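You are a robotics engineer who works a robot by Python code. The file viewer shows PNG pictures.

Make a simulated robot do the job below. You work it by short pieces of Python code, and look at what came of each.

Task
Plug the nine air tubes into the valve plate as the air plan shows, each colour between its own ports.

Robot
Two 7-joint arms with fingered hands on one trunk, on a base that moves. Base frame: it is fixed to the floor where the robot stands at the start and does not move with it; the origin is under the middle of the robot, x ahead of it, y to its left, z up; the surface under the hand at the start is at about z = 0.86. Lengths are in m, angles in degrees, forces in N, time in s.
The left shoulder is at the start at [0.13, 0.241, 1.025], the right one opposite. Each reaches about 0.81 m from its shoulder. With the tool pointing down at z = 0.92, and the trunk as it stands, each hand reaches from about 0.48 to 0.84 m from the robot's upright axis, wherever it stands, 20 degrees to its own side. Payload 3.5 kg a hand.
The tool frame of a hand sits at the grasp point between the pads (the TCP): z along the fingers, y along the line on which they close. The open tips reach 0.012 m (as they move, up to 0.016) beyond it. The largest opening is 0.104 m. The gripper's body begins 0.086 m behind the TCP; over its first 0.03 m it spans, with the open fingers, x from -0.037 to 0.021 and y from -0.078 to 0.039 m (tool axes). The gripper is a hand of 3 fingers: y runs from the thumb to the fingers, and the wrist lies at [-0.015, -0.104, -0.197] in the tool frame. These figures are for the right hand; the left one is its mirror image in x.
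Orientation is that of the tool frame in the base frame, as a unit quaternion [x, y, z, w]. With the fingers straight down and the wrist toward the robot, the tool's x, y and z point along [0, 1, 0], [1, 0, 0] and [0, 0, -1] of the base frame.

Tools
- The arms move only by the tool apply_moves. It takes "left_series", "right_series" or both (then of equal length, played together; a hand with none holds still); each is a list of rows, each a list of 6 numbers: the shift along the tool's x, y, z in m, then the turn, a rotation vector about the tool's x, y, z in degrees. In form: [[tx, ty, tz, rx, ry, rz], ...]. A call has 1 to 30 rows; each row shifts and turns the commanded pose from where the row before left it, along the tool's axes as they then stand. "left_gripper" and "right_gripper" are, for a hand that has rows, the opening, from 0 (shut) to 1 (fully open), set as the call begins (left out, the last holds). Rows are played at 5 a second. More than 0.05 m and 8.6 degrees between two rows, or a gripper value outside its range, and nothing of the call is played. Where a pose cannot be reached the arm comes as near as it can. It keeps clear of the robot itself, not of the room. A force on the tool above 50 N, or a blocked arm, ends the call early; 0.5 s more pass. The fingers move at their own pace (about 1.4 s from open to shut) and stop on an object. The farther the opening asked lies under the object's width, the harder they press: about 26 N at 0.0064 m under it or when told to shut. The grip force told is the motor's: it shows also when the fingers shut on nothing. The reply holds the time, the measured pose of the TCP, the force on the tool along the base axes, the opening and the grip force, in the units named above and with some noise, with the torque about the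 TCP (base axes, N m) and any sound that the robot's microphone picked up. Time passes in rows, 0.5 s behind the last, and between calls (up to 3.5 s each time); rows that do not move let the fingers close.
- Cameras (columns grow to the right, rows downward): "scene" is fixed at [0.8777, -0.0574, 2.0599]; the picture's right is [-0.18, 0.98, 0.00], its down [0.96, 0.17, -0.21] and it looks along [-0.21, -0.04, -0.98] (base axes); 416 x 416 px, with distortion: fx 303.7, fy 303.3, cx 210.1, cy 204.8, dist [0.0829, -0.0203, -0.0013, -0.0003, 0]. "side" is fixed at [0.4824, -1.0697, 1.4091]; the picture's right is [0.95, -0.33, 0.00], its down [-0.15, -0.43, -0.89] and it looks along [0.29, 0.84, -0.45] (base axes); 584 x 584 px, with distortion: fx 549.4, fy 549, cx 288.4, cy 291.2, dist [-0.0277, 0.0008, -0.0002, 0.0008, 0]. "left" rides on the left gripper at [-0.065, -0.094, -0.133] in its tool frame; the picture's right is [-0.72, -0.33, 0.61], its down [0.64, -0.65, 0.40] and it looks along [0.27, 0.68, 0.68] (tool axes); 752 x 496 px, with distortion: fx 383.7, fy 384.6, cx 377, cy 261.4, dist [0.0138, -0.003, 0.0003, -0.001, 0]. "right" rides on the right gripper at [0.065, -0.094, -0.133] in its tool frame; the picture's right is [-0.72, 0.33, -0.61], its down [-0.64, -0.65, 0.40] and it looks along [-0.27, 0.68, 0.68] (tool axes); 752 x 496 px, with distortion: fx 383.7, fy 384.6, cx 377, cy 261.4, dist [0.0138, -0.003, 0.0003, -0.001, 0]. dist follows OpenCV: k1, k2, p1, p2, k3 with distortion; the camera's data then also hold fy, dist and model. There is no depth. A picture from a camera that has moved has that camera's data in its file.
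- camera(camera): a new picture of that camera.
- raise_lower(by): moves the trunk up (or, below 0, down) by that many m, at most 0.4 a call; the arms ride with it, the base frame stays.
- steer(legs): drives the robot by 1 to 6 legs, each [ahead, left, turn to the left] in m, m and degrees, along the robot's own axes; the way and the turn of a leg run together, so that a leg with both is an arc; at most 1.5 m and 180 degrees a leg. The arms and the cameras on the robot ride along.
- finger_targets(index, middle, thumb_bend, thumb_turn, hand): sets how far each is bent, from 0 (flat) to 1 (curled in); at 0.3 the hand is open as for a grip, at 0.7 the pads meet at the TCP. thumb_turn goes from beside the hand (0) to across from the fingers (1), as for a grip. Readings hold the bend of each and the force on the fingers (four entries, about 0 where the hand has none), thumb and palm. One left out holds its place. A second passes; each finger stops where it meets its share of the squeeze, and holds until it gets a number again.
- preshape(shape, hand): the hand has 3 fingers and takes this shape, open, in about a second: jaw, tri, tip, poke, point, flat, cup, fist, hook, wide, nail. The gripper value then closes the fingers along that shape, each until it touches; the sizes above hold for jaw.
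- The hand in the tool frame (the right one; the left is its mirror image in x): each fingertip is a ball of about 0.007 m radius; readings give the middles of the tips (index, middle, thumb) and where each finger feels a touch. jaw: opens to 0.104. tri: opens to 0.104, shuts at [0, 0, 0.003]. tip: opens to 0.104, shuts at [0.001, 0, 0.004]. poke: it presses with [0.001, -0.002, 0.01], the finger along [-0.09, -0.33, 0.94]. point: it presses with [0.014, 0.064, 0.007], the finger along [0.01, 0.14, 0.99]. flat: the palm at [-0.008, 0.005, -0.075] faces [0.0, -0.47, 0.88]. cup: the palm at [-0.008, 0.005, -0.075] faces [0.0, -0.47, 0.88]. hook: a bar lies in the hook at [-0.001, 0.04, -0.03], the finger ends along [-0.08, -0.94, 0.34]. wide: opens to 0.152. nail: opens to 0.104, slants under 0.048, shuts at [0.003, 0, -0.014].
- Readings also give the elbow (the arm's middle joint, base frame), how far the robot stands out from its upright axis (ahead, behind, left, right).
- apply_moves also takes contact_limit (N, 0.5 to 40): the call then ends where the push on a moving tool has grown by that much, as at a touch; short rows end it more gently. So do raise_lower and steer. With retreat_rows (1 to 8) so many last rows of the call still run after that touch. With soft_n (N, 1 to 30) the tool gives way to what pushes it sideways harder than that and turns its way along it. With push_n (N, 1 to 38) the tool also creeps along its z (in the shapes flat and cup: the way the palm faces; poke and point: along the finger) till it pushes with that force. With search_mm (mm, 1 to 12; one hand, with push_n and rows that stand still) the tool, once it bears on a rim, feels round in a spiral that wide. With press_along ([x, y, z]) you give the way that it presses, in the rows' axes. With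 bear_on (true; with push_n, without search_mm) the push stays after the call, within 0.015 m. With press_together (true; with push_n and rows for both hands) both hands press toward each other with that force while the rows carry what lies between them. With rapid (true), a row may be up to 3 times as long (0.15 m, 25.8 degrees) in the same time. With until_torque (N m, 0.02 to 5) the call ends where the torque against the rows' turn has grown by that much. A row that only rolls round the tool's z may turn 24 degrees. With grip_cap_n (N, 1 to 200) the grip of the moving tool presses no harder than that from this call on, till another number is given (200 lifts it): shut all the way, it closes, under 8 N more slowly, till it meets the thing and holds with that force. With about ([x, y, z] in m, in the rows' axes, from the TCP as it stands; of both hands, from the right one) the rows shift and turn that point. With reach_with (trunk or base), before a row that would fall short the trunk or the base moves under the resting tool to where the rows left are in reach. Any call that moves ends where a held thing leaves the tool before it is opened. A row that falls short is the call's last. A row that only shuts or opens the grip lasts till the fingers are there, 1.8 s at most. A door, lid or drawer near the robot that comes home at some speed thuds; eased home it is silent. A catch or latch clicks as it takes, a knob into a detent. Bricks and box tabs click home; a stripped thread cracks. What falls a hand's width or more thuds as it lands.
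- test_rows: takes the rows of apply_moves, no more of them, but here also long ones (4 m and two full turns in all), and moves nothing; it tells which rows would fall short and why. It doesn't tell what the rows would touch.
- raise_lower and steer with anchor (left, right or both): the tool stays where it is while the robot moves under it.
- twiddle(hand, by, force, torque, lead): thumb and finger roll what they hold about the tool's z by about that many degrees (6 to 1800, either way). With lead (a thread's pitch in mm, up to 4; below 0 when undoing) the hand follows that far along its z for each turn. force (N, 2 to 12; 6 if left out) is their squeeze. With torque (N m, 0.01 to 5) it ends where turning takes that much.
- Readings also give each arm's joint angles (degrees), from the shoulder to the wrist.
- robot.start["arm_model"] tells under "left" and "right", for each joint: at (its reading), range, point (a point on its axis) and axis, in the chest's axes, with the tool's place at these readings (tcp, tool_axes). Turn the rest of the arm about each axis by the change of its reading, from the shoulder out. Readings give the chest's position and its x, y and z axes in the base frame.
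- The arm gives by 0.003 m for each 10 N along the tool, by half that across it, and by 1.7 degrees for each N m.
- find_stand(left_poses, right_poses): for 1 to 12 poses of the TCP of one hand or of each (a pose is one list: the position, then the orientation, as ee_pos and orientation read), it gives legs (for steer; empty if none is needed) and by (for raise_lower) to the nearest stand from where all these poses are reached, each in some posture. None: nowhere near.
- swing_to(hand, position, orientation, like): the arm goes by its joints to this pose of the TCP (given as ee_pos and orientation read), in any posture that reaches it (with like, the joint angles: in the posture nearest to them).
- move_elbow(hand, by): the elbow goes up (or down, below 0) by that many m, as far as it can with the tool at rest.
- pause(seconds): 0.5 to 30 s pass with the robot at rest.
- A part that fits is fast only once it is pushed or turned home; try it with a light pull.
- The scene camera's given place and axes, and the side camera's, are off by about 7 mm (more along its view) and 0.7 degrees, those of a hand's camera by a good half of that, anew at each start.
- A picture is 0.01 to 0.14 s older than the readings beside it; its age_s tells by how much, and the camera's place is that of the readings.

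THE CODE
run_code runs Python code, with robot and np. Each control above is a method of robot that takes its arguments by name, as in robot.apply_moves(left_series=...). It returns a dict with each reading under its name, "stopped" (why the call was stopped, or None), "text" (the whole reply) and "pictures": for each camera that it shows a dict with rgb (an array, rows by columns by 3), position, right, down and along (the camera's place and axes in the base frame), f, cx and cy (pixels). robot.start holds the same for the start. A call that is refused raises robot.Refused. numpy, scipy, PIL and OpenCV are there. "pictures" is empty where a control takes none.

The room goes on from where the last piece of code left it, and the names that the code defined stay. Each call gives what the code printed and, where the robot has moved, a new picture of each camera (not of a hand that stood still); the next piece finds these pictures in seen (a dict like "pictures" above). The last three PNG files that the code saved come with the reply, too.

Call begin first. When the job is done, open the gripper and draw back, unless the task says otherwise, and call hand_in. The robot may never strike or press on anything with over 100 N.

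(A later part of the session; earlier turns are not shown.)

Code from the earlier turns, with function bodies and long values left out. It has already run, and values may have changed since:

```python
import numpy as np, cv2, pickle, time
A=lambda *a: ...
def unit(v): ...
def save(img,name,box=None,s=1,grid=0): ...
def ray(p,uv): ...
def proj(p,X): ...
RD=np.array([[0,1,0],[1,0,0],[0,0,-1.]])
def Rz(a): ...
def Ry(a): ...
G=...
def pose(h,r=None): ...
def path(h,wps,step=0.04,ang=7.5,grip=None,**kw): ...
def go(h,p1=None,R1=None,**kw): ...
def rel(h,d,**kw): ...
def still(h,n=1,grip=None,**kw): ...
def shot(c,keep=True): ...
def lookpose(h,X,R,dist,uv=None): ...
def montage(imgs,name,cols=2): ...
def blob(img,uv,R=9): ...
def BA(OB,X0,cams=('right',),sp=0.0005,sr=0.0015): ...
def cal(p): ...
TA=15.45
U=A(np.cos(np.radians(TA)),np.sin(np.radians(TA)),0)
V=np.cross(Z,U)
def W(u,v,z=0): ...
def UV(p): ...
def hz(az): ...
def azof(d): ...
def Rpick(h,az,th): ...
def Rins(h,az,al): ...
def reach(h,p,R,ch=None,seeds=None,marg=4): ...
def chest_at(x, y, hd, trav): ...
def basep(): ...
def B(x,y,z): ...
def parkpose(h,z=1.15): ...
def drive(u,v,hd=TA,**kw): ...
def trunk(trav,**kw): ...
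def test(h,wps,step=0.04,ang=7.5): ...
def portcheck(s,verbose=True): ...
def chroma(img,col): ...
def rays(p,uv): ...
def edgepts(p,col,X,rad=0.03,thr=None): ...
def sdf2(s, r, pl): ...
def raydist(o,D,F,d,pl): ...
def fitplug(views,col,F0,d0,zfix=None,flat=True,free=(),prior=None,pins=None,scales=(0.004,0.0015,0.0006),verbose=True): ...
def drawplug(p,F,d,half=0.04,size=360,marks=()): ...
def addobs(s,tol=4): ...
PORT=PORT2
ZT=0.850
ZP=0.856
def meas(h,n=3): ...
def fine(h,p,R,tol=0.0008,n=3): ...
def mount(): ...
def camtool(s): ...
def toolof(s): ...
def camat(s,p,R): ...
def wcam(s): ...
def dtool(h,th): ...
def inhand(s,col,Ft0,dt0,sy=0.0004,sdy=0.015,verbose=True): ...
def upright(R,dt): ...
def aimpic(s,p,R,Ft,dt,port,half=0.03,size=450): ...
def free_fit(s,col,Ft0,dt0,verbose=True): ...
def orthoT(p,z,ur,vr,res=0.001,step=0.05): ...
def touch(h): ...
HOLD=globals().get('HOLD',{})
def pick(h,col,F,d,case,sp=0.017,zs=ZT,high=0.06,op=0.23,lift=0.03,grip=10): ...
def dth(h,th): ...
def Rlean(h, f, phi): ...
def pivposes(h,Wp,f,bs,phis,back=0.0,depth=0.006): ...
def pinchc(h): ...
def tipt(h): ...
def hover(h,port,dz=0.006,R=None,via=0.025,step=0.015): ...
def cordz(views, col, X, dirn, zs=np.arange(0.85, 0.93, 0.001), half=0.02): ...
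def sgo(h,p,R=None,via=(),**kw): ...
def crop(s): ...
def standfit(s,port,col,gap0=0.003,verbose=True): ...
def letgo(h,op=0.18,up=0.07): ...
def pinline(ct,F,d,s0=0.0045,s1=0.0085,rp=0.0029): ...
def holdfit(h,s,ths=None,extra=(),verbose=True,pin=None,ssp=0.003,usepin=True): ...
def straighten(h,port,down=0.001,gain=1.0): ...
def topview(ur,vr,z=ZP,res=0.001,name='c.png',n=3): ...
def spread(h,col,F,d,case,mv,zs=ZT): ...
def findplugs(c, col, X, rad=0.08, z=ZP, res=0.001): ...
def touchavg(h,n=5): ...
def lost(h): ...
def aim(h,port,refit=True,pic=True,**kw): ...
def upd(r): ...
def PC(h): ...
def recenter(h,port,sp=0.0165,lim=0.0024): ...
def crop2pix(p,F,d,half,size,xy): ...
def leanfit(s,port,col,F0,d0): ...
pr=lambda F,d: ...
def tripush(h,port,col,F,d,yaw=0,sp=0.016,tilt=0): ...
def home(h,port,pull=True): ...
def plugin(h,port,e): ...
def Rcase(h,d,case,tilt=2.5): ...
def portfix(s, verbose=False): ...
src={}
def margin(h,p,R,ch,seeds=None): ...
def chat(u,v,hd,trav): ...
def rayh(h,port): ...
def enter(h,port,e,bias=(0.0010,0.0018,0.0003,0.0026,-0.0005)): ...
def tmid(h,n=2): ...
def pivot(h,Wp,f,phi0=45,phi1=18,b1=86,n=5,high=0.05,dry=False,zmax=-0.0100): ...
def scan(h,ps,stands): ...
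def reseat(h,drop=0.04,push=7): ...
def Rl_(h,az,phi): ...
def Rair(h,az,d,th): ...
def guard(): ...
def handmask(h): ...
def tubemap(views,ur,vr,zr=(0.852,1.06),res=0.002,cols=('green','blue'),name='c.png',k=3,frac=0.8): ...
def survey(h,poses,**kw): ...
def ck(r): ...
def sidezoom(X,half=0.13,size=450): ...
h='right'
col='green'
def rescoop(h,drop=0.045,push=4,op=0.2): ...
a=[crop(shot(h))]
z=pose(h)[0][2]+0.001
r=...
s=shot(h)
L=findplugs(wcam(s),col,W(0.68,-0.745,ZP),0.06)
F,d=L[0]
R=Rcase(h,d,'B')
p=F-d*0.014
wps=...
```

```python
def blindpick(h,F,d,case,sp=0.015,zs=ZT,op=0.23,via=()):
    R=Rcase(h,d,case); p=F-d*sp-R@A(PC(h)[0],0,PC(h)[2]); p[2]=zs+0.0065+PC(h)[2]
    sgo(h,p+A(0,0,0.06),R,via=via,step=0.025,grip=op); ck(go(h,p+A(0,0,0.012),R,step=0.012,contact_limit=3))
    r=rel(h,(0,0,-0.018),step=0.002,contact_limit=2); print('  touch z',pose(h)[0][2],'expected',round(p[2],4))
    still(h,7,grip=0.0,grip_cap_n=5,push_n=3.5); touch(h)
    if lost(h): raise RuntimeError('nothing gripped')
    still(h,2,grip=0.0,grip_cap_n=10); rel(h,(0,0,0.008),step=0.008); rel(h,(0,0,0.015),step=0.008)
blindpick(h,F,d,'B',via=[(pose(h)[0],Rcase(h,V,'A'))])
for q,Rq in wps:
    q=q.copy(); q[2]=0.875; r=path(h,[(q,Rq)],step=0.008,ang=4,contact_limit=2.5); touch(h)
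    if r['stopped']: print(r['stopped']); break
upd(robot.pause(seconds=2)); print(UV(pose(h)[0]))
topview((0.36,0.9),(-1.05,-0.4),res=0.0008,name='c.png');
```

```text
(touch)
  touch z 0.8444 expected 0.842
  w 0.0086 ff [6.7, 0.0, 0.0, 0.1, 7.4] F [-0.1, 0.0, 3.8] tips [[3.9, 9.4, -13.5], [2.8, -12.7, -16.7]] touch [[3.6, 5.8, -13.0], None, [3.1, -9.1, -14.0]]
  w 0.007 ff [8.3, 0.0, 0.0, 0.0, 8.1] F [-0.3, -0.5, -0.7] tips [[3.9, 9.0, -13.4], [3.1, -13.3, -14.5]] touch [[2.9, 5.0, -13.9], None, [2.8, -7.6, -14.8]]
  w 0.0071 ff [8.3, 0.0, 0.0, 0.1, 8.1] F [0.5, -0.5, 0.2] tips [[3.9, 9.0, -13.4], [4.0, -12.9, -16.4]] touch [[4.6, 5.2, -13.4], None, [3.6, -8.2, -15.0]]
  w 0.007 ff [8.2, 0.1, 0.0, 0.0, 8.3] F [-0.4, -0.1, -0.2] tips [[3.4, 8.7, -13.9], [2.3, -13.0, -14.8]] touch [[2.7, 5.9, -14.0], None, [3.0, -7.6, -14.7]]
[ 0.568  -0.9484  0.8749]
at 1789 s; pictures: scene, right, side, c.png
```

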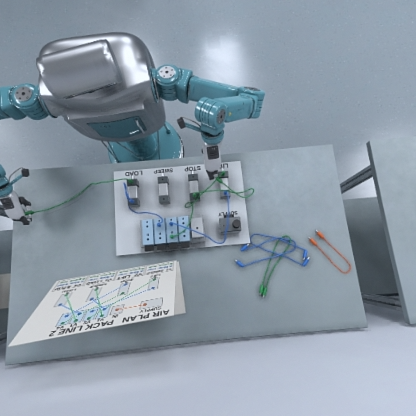

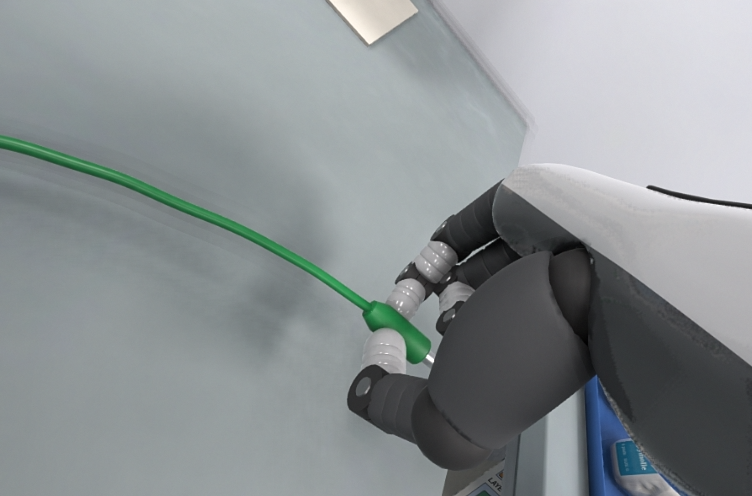

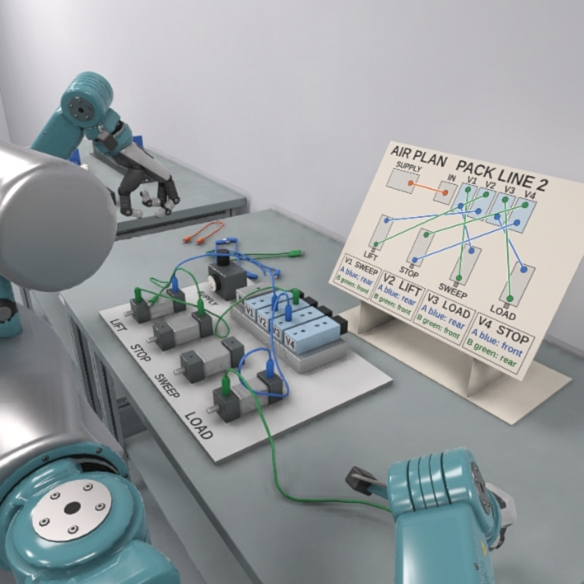

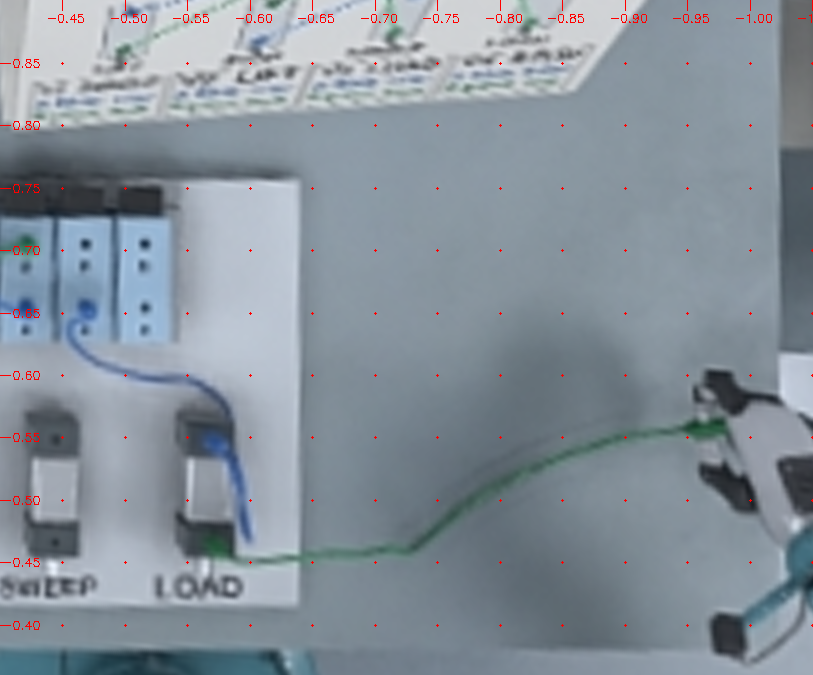

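```python
def laydown(h,op=0.25):
    p,R=pose(h); rel(h,(0,0,0.852-p[2]),step=0.006,contact_limit=2); r=rel(h,(0,0,-0.012),step=0.0015,contact_limit=2)
    still(h,4,grip=op); upd(robot.pause(seconds=1)); rel(h,(0,0,0.07),step=0.012); upd(robot.pause(seconds=1)); HOLD.pop(h,None)
rel(h,V*0.015,step=0.008); laydown(h)
s=shot(h); L=findplugs(wcam(s),col,W(0.60,-0.90,ZP),0.10)
sgo(h,B(0.40,-0.38,1.12),Rz(TA)@Ry(10)@RD,via=[(pose(h)[0]+A(0,0,0.1),pose(h)[1])],step=0.03)
topview((0.36,0.9),(-1.05,-0.4),res=0.0008,name='c.png');
```

```text
(touch)
  plug green [ 0.5679 -0.9469] az rel -82 score 157
at 1801 s; pictures: scene, right, side, c.png
```

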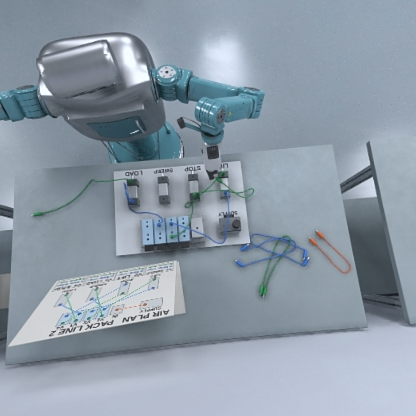

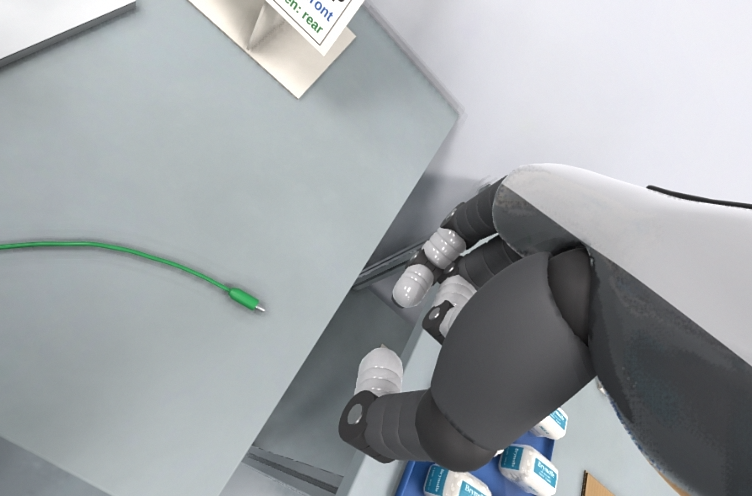

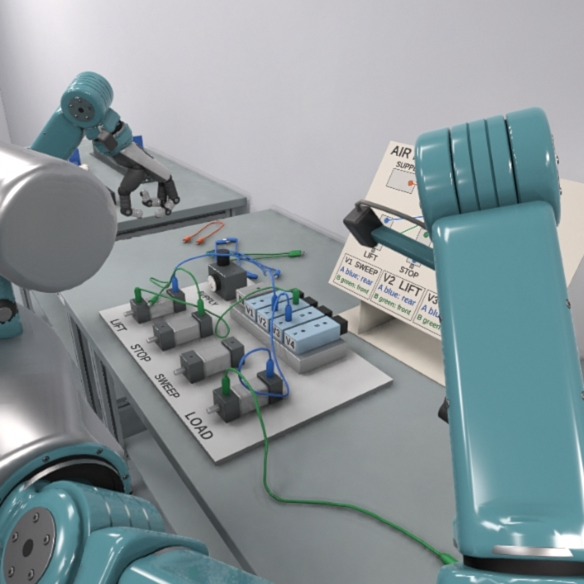

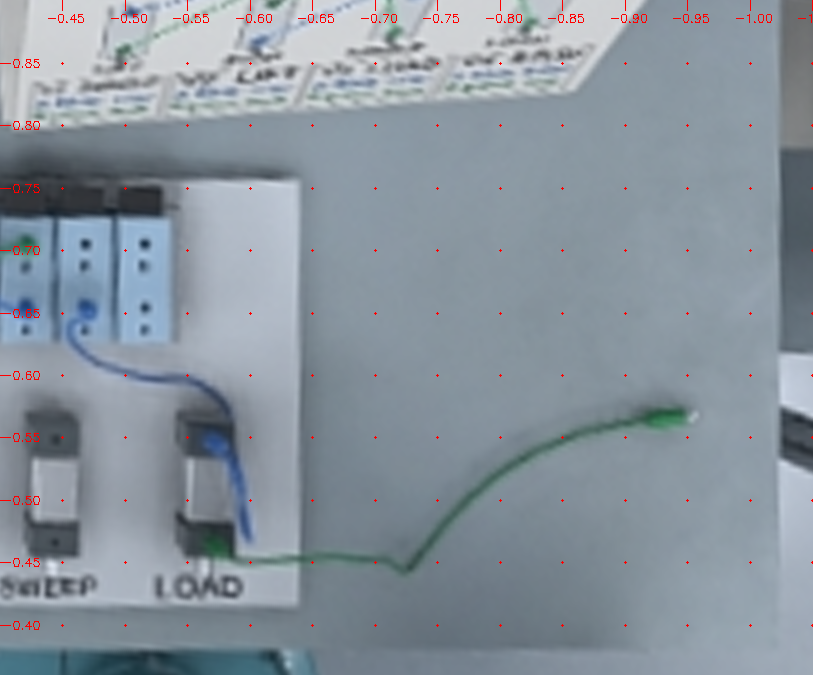

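```python
F,d=L[0]; h='left'
trunk(0.25); print(UV(pose('left')[0]),UV(pose('right')[0]))
drive(0.02,-0.82,hd=TA-18); print(UV(pose('left')[0]),UV(pose('right')[0]))
R=Rcase(h,d,'A'); sgo(h,F-d*0.015+A(0,0,0.10),R,via=[(W(0.55,-0.80,1.10),R)],step=0.03)
s=shot(h); L=findplugs(wcam(s),col,F,0.05); F,d=L[0]
pick(h,col,F,d,'A',sp=0.0160); m=tmid(h,3); print(m*1000)
if m[2]>-0.0137: rescoop(h)
```

```text
[ 0.4991 -0.2552  1.1816] [ 0.5013 -0.9675  1.2185]
base [ 0.0216 -0.8161] -2.5
[ 0.5558 -0.6478  1.183 ] [ 0.2811 -1.3064  1.2195]
  plug green [ 0.5673 -0.9461] az rel -81 score 136
  (touch)
  touch z 0.8441 expected 0.842
  w 0.0242 ff [0.1, 0.1, 0.1, 0.0, 0.8] F [-0.1, -1.0, 1.8] tips [[-2.5, 18.7, -13.7], [-2.4, -20.6, -15.4]] touch [None, None, [-0.2, -21.2, -6.8]]
  w 0.0077 ff [7.3, 0.0, 0.0, 0.0, 5.8] F [-0.1, -0.5, 2.4] tips [[-4.1, 10.3, -14.0], [-3.2, -12.8, -15.9]] touch [[-5.8, 5.9, -12.0], None, [-3.2, -8.3, -15.5]]
  in tool F [-19.8  -1.2 -12.5] d [-1.     0.009  0.002] pinch at 16.8 mm
  w 0.0066 ff [8.8, 0.0, 0.0, 0.0, 8.9] F [0.5, 0.1, 0.3] tips [[-3.6, 8.8, -13.0], [-2.7, -12.4, -14.5]] touch [[-2.6, 5.2, -14.0], None, [-1.6, -8.6, -15.4]]
[ -2.6333  -1.6    -14.5333]
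at 1821 s; pictures: scene, right, left, side, a.png
```

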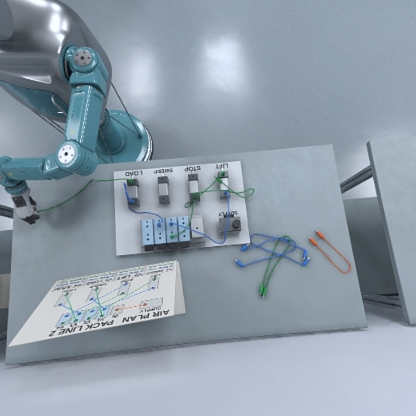

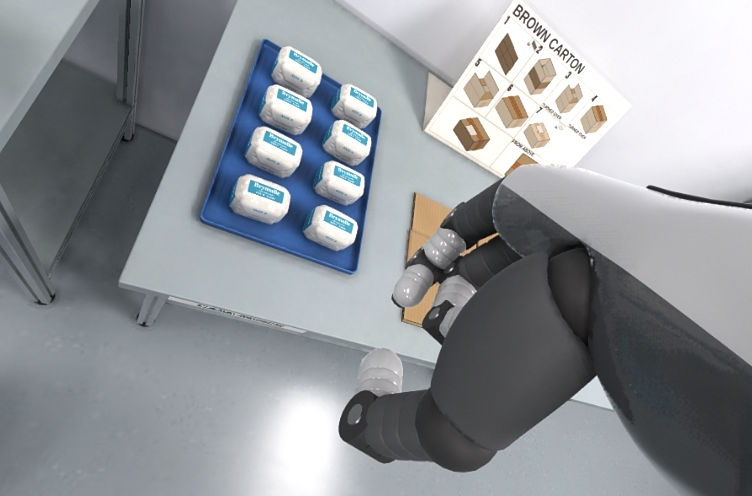

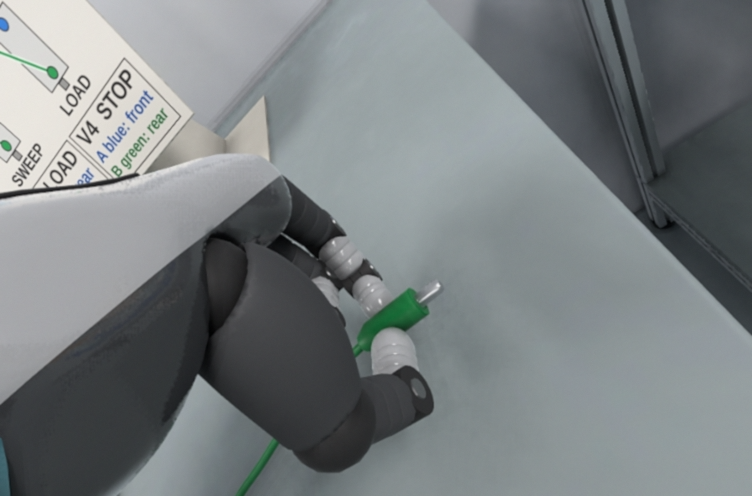

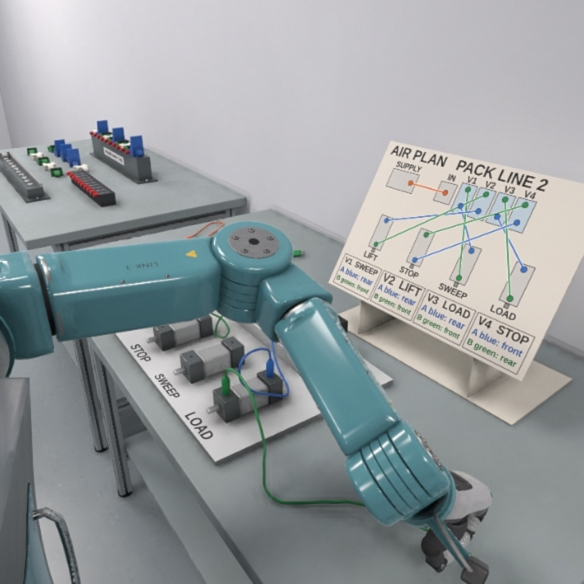

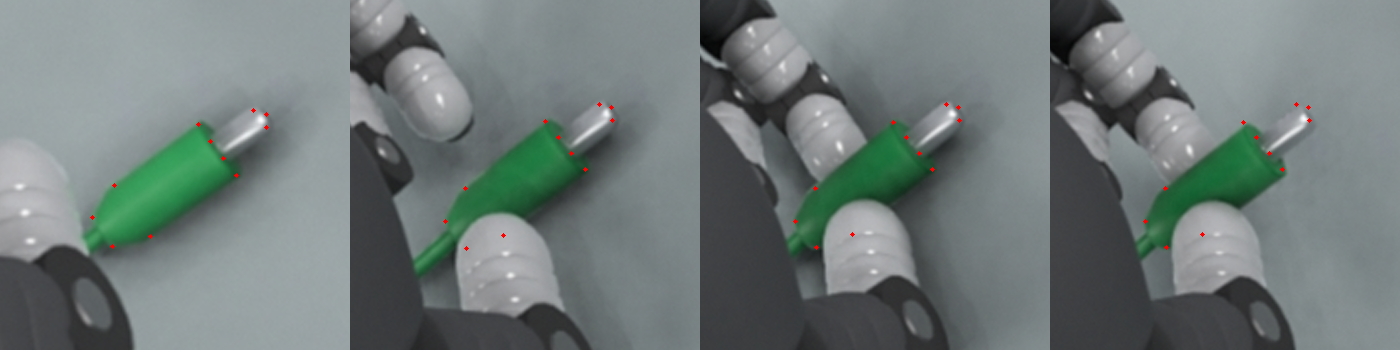

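```python
p,R=pose(h); Rn=Rcase(h,-V,'A')
sgo(h,W(0.60,-0.76,1.10),Rcase(h,hz(TA-70),'A'),via=[(W(0.58,-0.90,0.97),R)],step=0.015)
drive(0.02,-0.68,anchor='left')
sgo(h,W(0.60,-0.44,1.14),Rn,via=[(W(0.65,-0.60,1.16),Rcase(h,hz(TA-60),'A'))],step=0.015)
drive(-0.02,-0.56,anchor='left'); trunk(0.29,anchor='left')
sgo(h,W(0.51,-0.38,1.03),Rn,step=0.012)
F,d=holdfit(h,shot(h),ths=[-10,0,10],usepin=False); print(tmid(h,3)*1000)
topview((0.36,0.9),(-0.8,-0.1),res=0.0008,name='c.png'); pivot(h,PORT['SWEEPf']+V*0.020,-V,dry=True)
```

```text
base [ 0.0144 -0.6854] 15.1
base [-0.0193 -0.558 ] 15.0
  hold d [-0.99 -0.07 -0.08] th -4.7 sp 16.3 off [-0.1 -0.1  1.4] tip [-31.2  -4.2 -15.4] score 107 
[ -2.4333  -1.8167 -14.5167]
at 1846 s; pictures: scene, right, left, side, c.png
```

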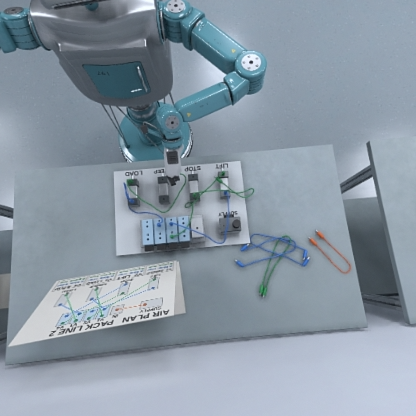

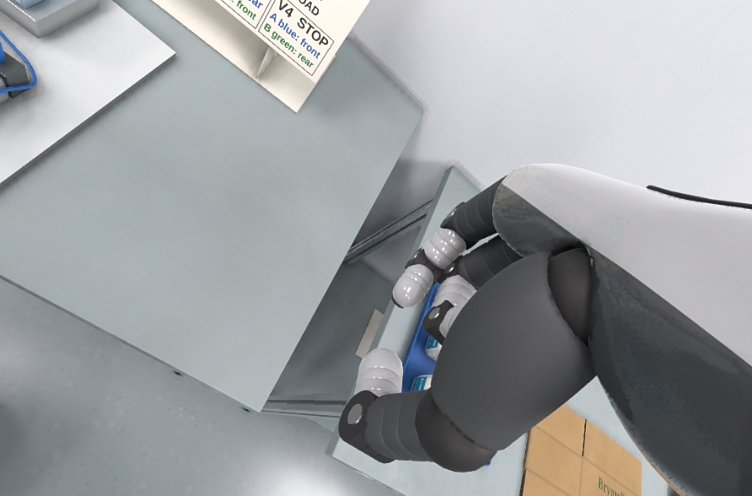

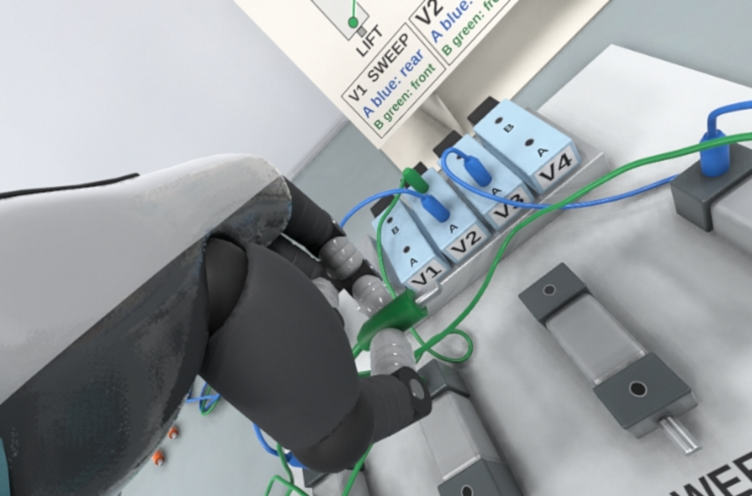

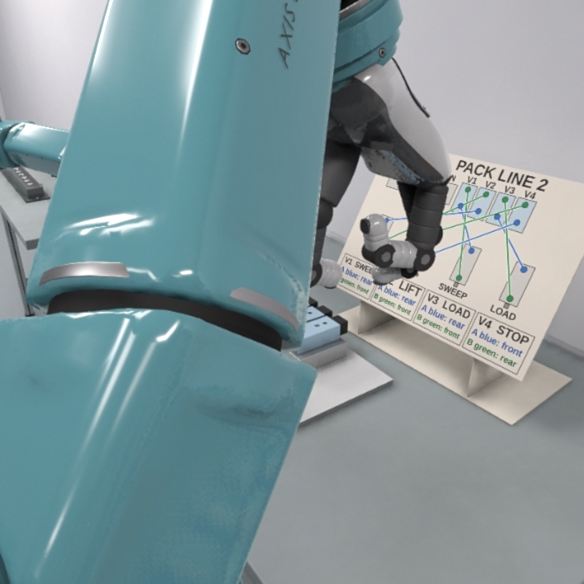

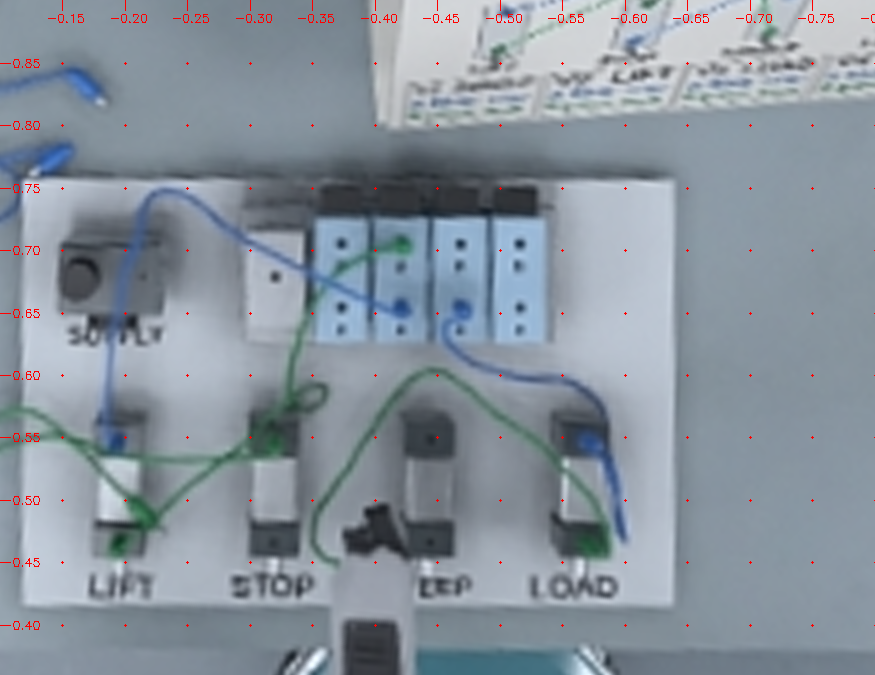

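```python
HOLD[h]['sp']=0.0163
pivot(h,PORT['SWEEPf']+V*0.020,-V,b1=88,phi1=17)
p,R=pose(h)
sgo(h,W(0.60,-0.42,1.15),R,via=[(p+A(0,0,0.10)+V*0.02,R)],step=0.015)
drive(0.06,-0.68,hd=TA-12,anchor='left'); trunk(0.22,anchor='left')
Ry40=Rz(40)@R
sgo(h,W(0.69,-0.46,1.06),Ry40,step=0.012,ang=5); F,d=holdfit(h,shot(h)); print(tmid(h,3)*1000)
topview((0.36,0.9),(-0.8,-0.1),res=0.0008,name='c.png');
```

```text
pivot -5:x2.6,z-14.1,g9 10:x2.8,z-13.3,g9 26:x2.2,z-13.4,g8 41:x4.6,z-10.6,g9 56:x2.9,z-10.1,g11 71:x2.6,z-9.4,g11 free z-11.0
  hold d [-0.48 -0.07  0.87] th 61.1 sp 18.0 off [ 2.6 -0.5  1.4] tip [-14.9  -4.7  13.1] score 135 pin 10.1/-0.10*
base [ 0.0637 -0.6802] 3.4
  hold d [-0.59 -0.11  0.8 ] th 53.7 sp 17.5 off [ 2.4 -0.7  1.7] tip [-18.   -6.   10.8] score 134 pin 8.1/0.30*
[ -2.3667  -1.9833 -10.3667]
at 1879 s; pictures: scene, right, left, side, b.png, c.png
```

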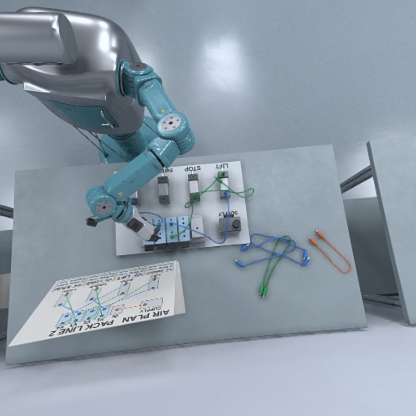

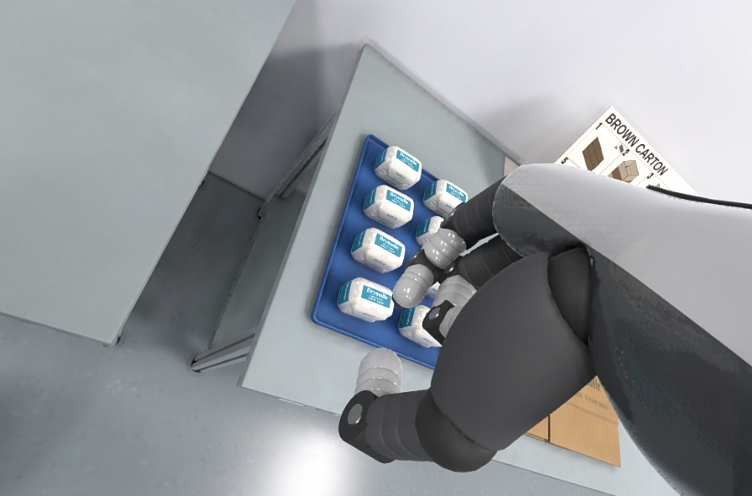

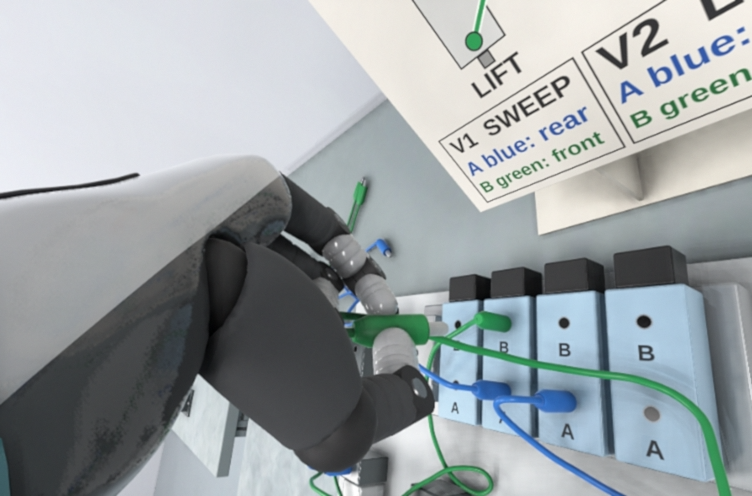

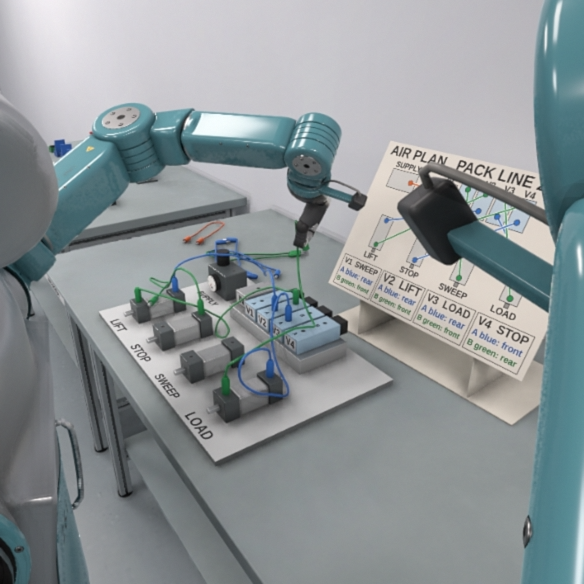

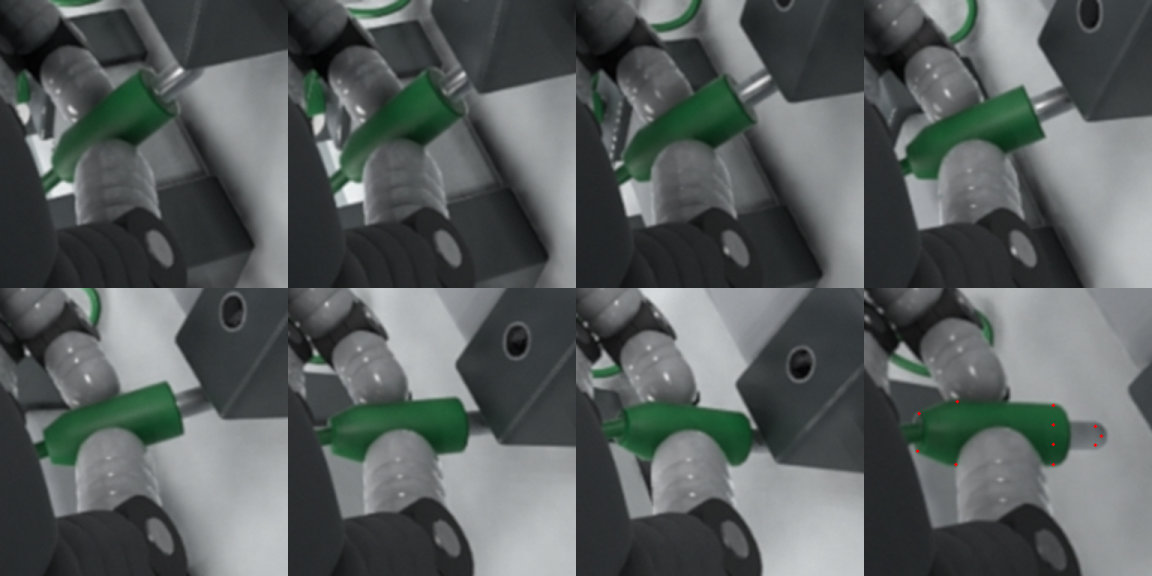

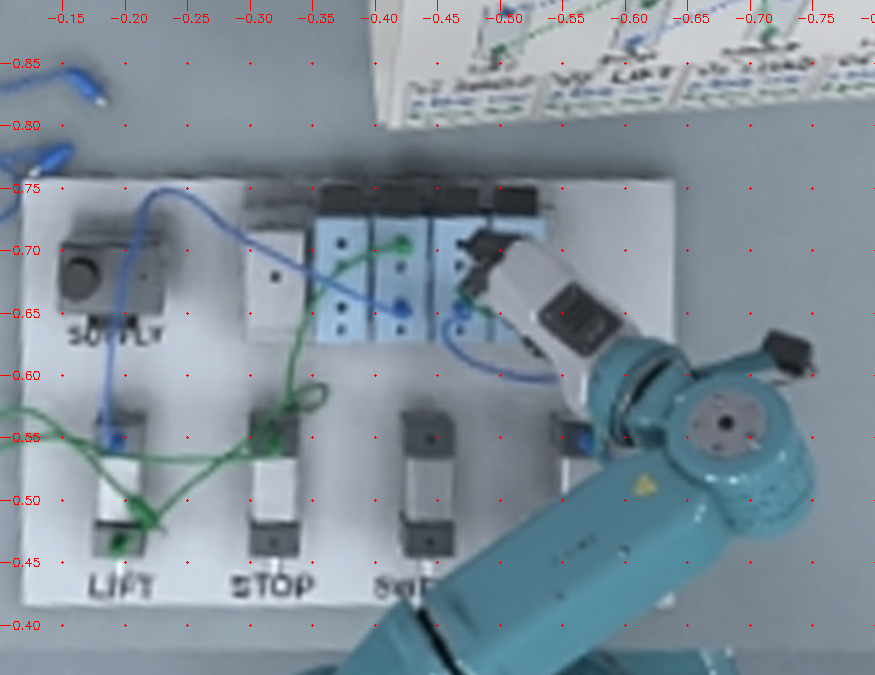

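```python
port='V3B'
Ru=upright(pose(h)[1],HOLD[h]['d']); pt=PORT[port]-Ru@tipt(h); print('lean',np.degrees(np.arccos(-Ru[2,2])),'f az',azof(-Ru[:,0])-TA)
ck(sgo(h,pt+A(0,0,0.075)+U*0.012,Ru,step=0.01,contact_limit=3)); a=[shot(h)['rgb']]
ck(sgo(h,pt+A(0,0,0.035)+U*0.012,Ru,step=0.008,contact_limit=3)); a.append(shot(h)['rgb'])
e=aim(h,port,pic=False); print(tmid(h,3)*1000); montage(a,'a.png',2)
```

```text
lean 36.730110187735725 f az -47.018180052578344
  tip-port [11.7  3.  35.7] lean [0.4 2.7] th 56 sp 18.1 off 3.3 ports 4 True Fz -0.7
[ -2.2333  -2.4167 -10.4333]
at 1885 s; pictures: scene, left, side, a.png
```

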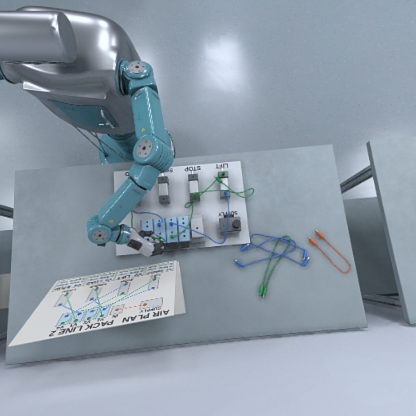

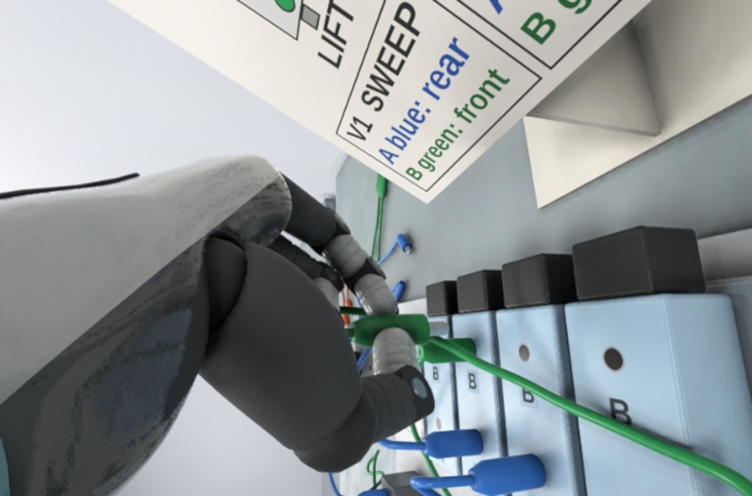

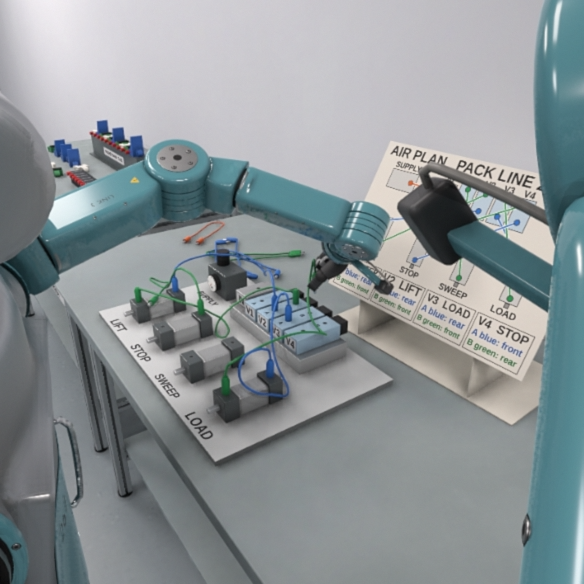

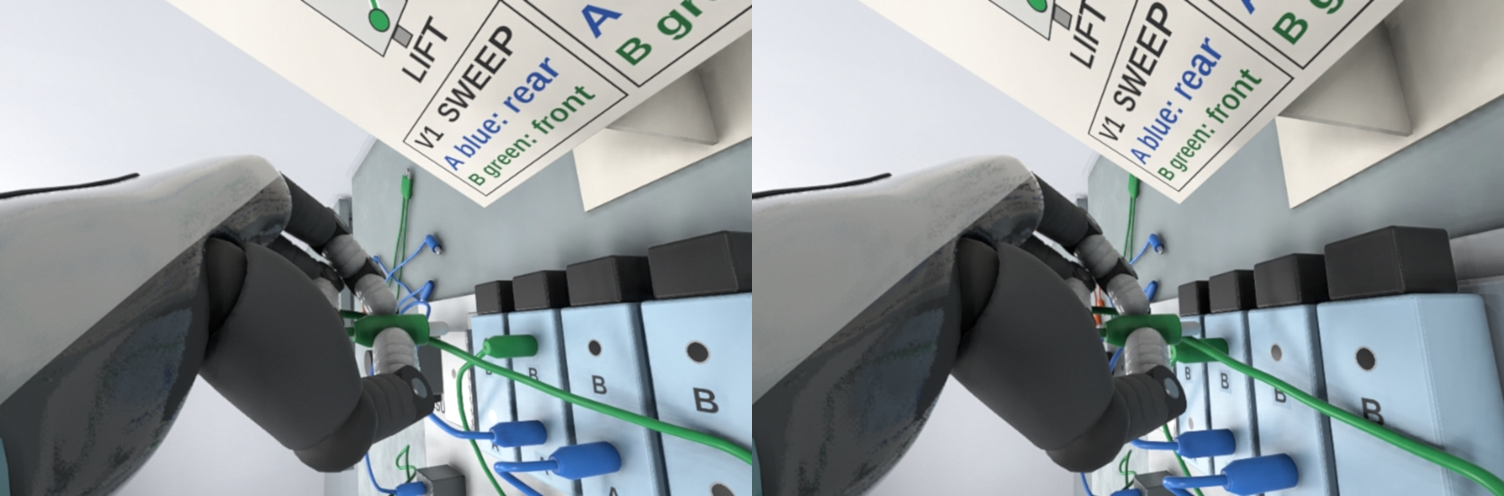

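```python
print(azof(rayh(h,port))-TA)
Ru=upright(Rz(-5)@pose(h)[1],HOLD[h]['d']); pt=PORT[port]-Ru@tipt(h)
ck(sgo(h,pt+A(0,0,0.008),Ru,via=[(pt+A(0,0,0.012)+U*0.008,Ru)],step=0.005,contact_limit=3)); still(h,1)
e=aim(h,port); touch(h)
```

```text
95.21256617716847
  tip-port [ 4.4 -8.5  9.6] lean [  8.  -13.2] th 40 sp 17.6 off 1.3 ports 2 False Fz -0.6
  w 0.0058 ff [8.9, 0.1, 0.1, 0.0, 8.7] F [-0.6, 0.3, -0.6] tips [[-4.1, 8.6, -13.2], [-1.6, -13.1, -14.9]] touch [[-3.4, 4.2, -10.1], None, [-2.7, -7.8, -10.5]]
at 1887 s; pictures: scene, left, side, a.png
```

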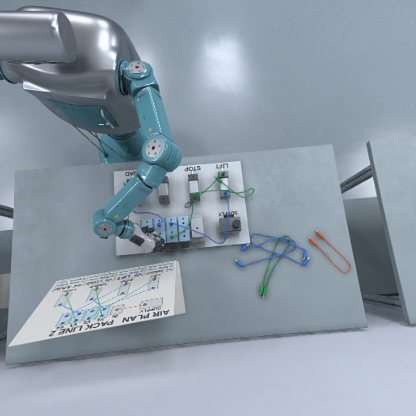

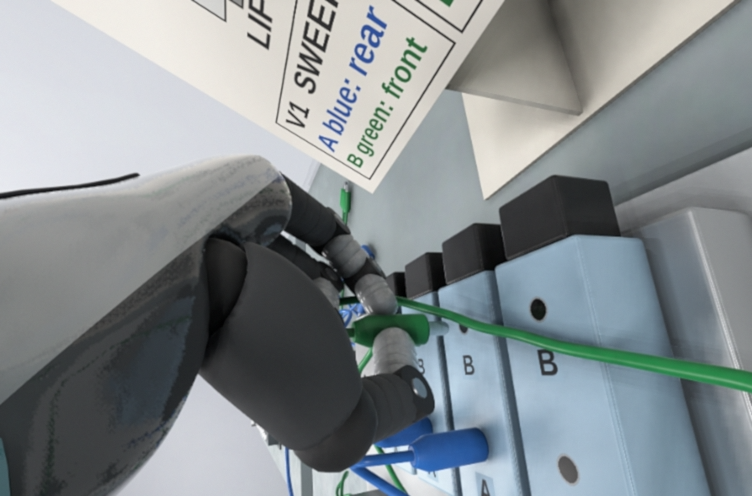

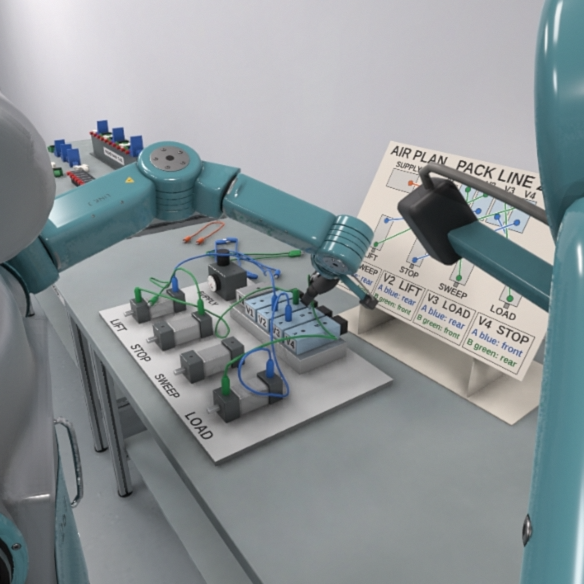

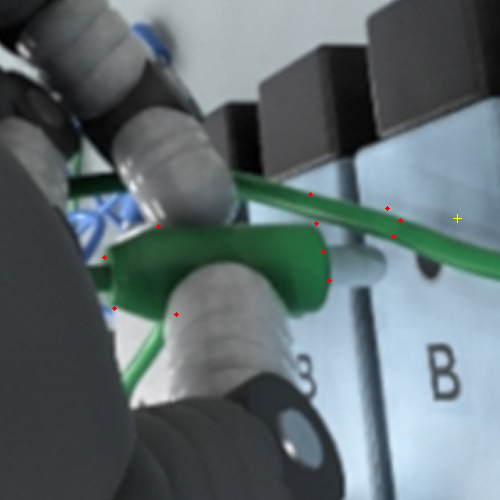

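```python
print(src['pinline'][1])
t=src['holdfit'][1].replace("scales=(0.002,0.001,0.0005)","scales=G.get('scales',(0.002,0.001,0.0005))").replace("fitplug([ct]+list(extra),H['col'],c0+d0*H['sp'],d0,","fitplug([ct]+list(extra),H['col'],c0+d0*H['sp']+G.get('off0',0),d0,").replace("[H['th']-10,H['th'],H['th']+10]","[H['th']-G.get('dth',10),H['th'],H['th']+G.get('dth',10)]")
exec(t); open('lib32.py','w').write(t)
def tight(h,on=True,off=0.003):
    if not on:
        for k in('scales','off0','dth'): G.pop(k,None)
        return
    t=np.radians(HOLD[h]['th']); G.update(scales=(0.0008,0.0005),dth=3,off0=A(-HOLD[h]['sx']*np.sin(t),0,np.cos(t))*off)
HOLD[h].update(th=56.0,sp=0.0178); tight(h)
e=aim(h,port); e=aim(h,port)
```

```text
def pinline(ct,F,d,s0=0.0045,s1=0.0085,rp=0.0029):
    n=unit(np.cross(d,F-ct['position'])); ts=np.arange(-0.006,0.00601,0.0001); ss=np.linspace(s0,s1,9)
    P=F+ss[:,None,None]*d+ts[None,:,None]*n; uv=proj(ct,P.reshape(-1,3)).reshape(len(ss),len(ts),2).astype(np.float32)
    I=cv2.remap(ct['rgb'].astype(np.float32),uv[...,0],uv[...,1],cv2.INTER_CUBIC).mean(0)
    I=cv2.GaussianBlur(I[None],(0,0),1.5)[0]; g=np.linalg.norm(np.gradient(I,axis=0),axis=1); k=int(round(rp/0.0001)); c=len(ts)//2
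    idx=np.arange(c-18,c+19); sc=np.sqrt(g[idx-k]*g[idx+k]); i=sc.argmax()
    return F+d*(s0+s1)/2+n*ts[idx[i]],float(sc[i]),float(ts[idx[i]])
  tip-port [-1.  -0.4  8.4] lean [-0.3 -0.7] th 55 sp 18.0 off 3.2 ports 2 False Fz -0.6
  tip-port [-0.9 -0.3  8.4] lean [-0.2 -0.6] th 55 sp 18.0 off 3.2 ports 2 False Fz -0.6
at 1887 s; pictures: a.png
```

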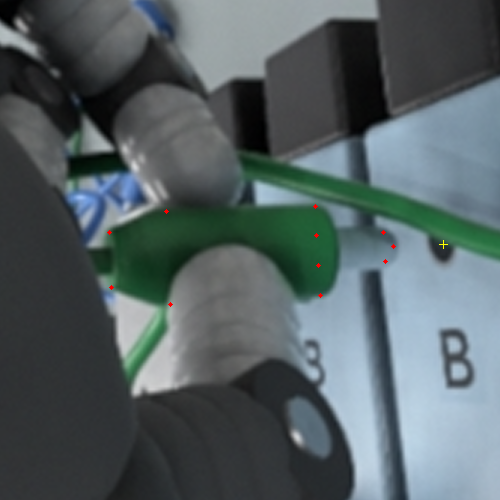

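```python
s=shot(h); pp,RR,o=portfix(s); cl=camat(s,pp,RR); ss=[shot('side',False) for _ in range(5)]; sd=cal(ss[0]); sd['rgb']=np.mean([x['rgb'] for x in ss],0).astype(np.uint8)
for uv in [(400,301),(420,307),(440,313),(460,320),(480,328),(520,338),(560,347),(620,358),(700,373)]:
    r=ray(cl,np.array(uv,float)); r=r[1] if isinstance(r,tuple) else r; ts=np.arange(0.06,0.24,0.001); P=cl['position']+ts[:,None]*unit(r)
    q=proj(sd,P).astype(np.float32); ch=cv2.remap(chroma(sd['rgb'],'green'),q[None,:,0],q[None,:,1],cv2.INTER_LINEAR)[0]
    pk=[i for i in range(1,len(ts)-1) if ch[i]>0.1 and ch[i]>=ch[i-1] and ch[i]>ch[i+1]]
    print(uv,[((UV(P[i]-PORT[port])*1000).round().tolist(),round(float(ch[i]),2)) for i in pk])
save(sidezoom(PORT[port]+A(0,0,0.02),0.09,700),'a.png')
```

```text
(400, 301) []
(420, 307) [([9.0, 5.0, 17.0], 0.22)]
(440, 313) [([5.0, -4.0, 13.0], 0.23)]
(460, 320) [([1.0, -12.0, 9.0], 0.16)]
(480, 328) [([-3.0, -21.0, 7.0], 0.2)]
(520, 338) [([-9.0, -38.0, 4.0], 0.18)]
(560, 347) [([-13.0, -53.0, 2.0], 0.16), ([-13.0, -12.0, -40.0], 0.26)]
(620, 358) [([-17.0, -72.0, 2.0], 0.21), ([-17.0, -59.0, -15.0], 0.29)]
(700, 373) [([-20.0, -89.0, 2.0], 0.41)]
at 1887 s; pictures: a.png
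```

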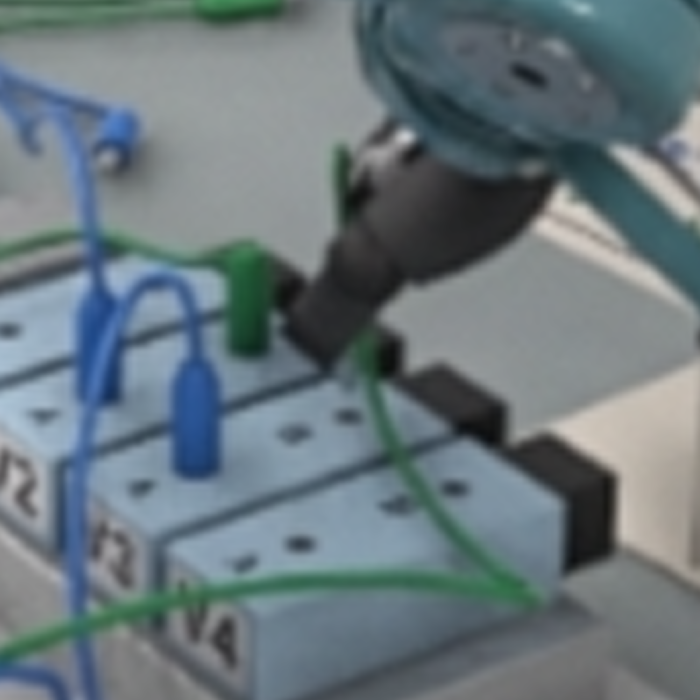

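```python
e=enter(h,port,e); print(G['bias'][-1])
```

```text
tip-port [-0.1  0.3  5. ] lean [-0.8 -0.8] th 55 sp 18.2 off 3.3 ports 1 False Fz -0.6
  tip-port [0.5 1.4 1.8] lean [-0.2 -0.6] th 55 sp 18.3 off 3.3 ports 1 False Fz 0.3
  tip-port [ 0.2 -0.3  1.4] lean [-0.5 -3.5] th 53 sp 18.1 off 3.4 ports 2 True Fz 0.7
  (touch)
  tip-port [-0.3  0.  -3.5] lean [ 0.1 -4.2] th 52 sp 17.6 off 3.3 ports 1 False Fz 0.2
  w 0.0058 ff [10.2, 0.1, 0.1, 0.1, 9.1] F [0.8, 1.0, 3.1] tips [[-4.1, 9.2, -13.8], [-1.6, -13.1, -14.9]] touch [[-3.4, 3.9, -9.2], None, [-2.3, -8.2, -11.6]]
  tip-port [-0.5 -0.7 -3.7] lean [-0.6 -4.7] th 52 sp 17.4 off 3.1 ports 1 False Fz 3.1
  tip-port [-0.4  0.8 -5.5] lean [ 0.7 -1.9] th 54 sp 17.0 off 3.3 ports 1 False Fz 3.2
  w 0.0063 ff [10.5, 0.0, 0.0, 0.1, 9.2] F [-0.3, 1.4, 3.2] tips [[-4.1, 9.2, -13.8], [-1.6, -13.1, -14.9]] touch [[-2.8, 4.4, -11.2], None, [-2.6, -8.2, -11.5]]
('left', 'V3B', np.float64(-0.0), np.float64(0.3))
at 1896 s; pictures: scene, left, side, a.png
```

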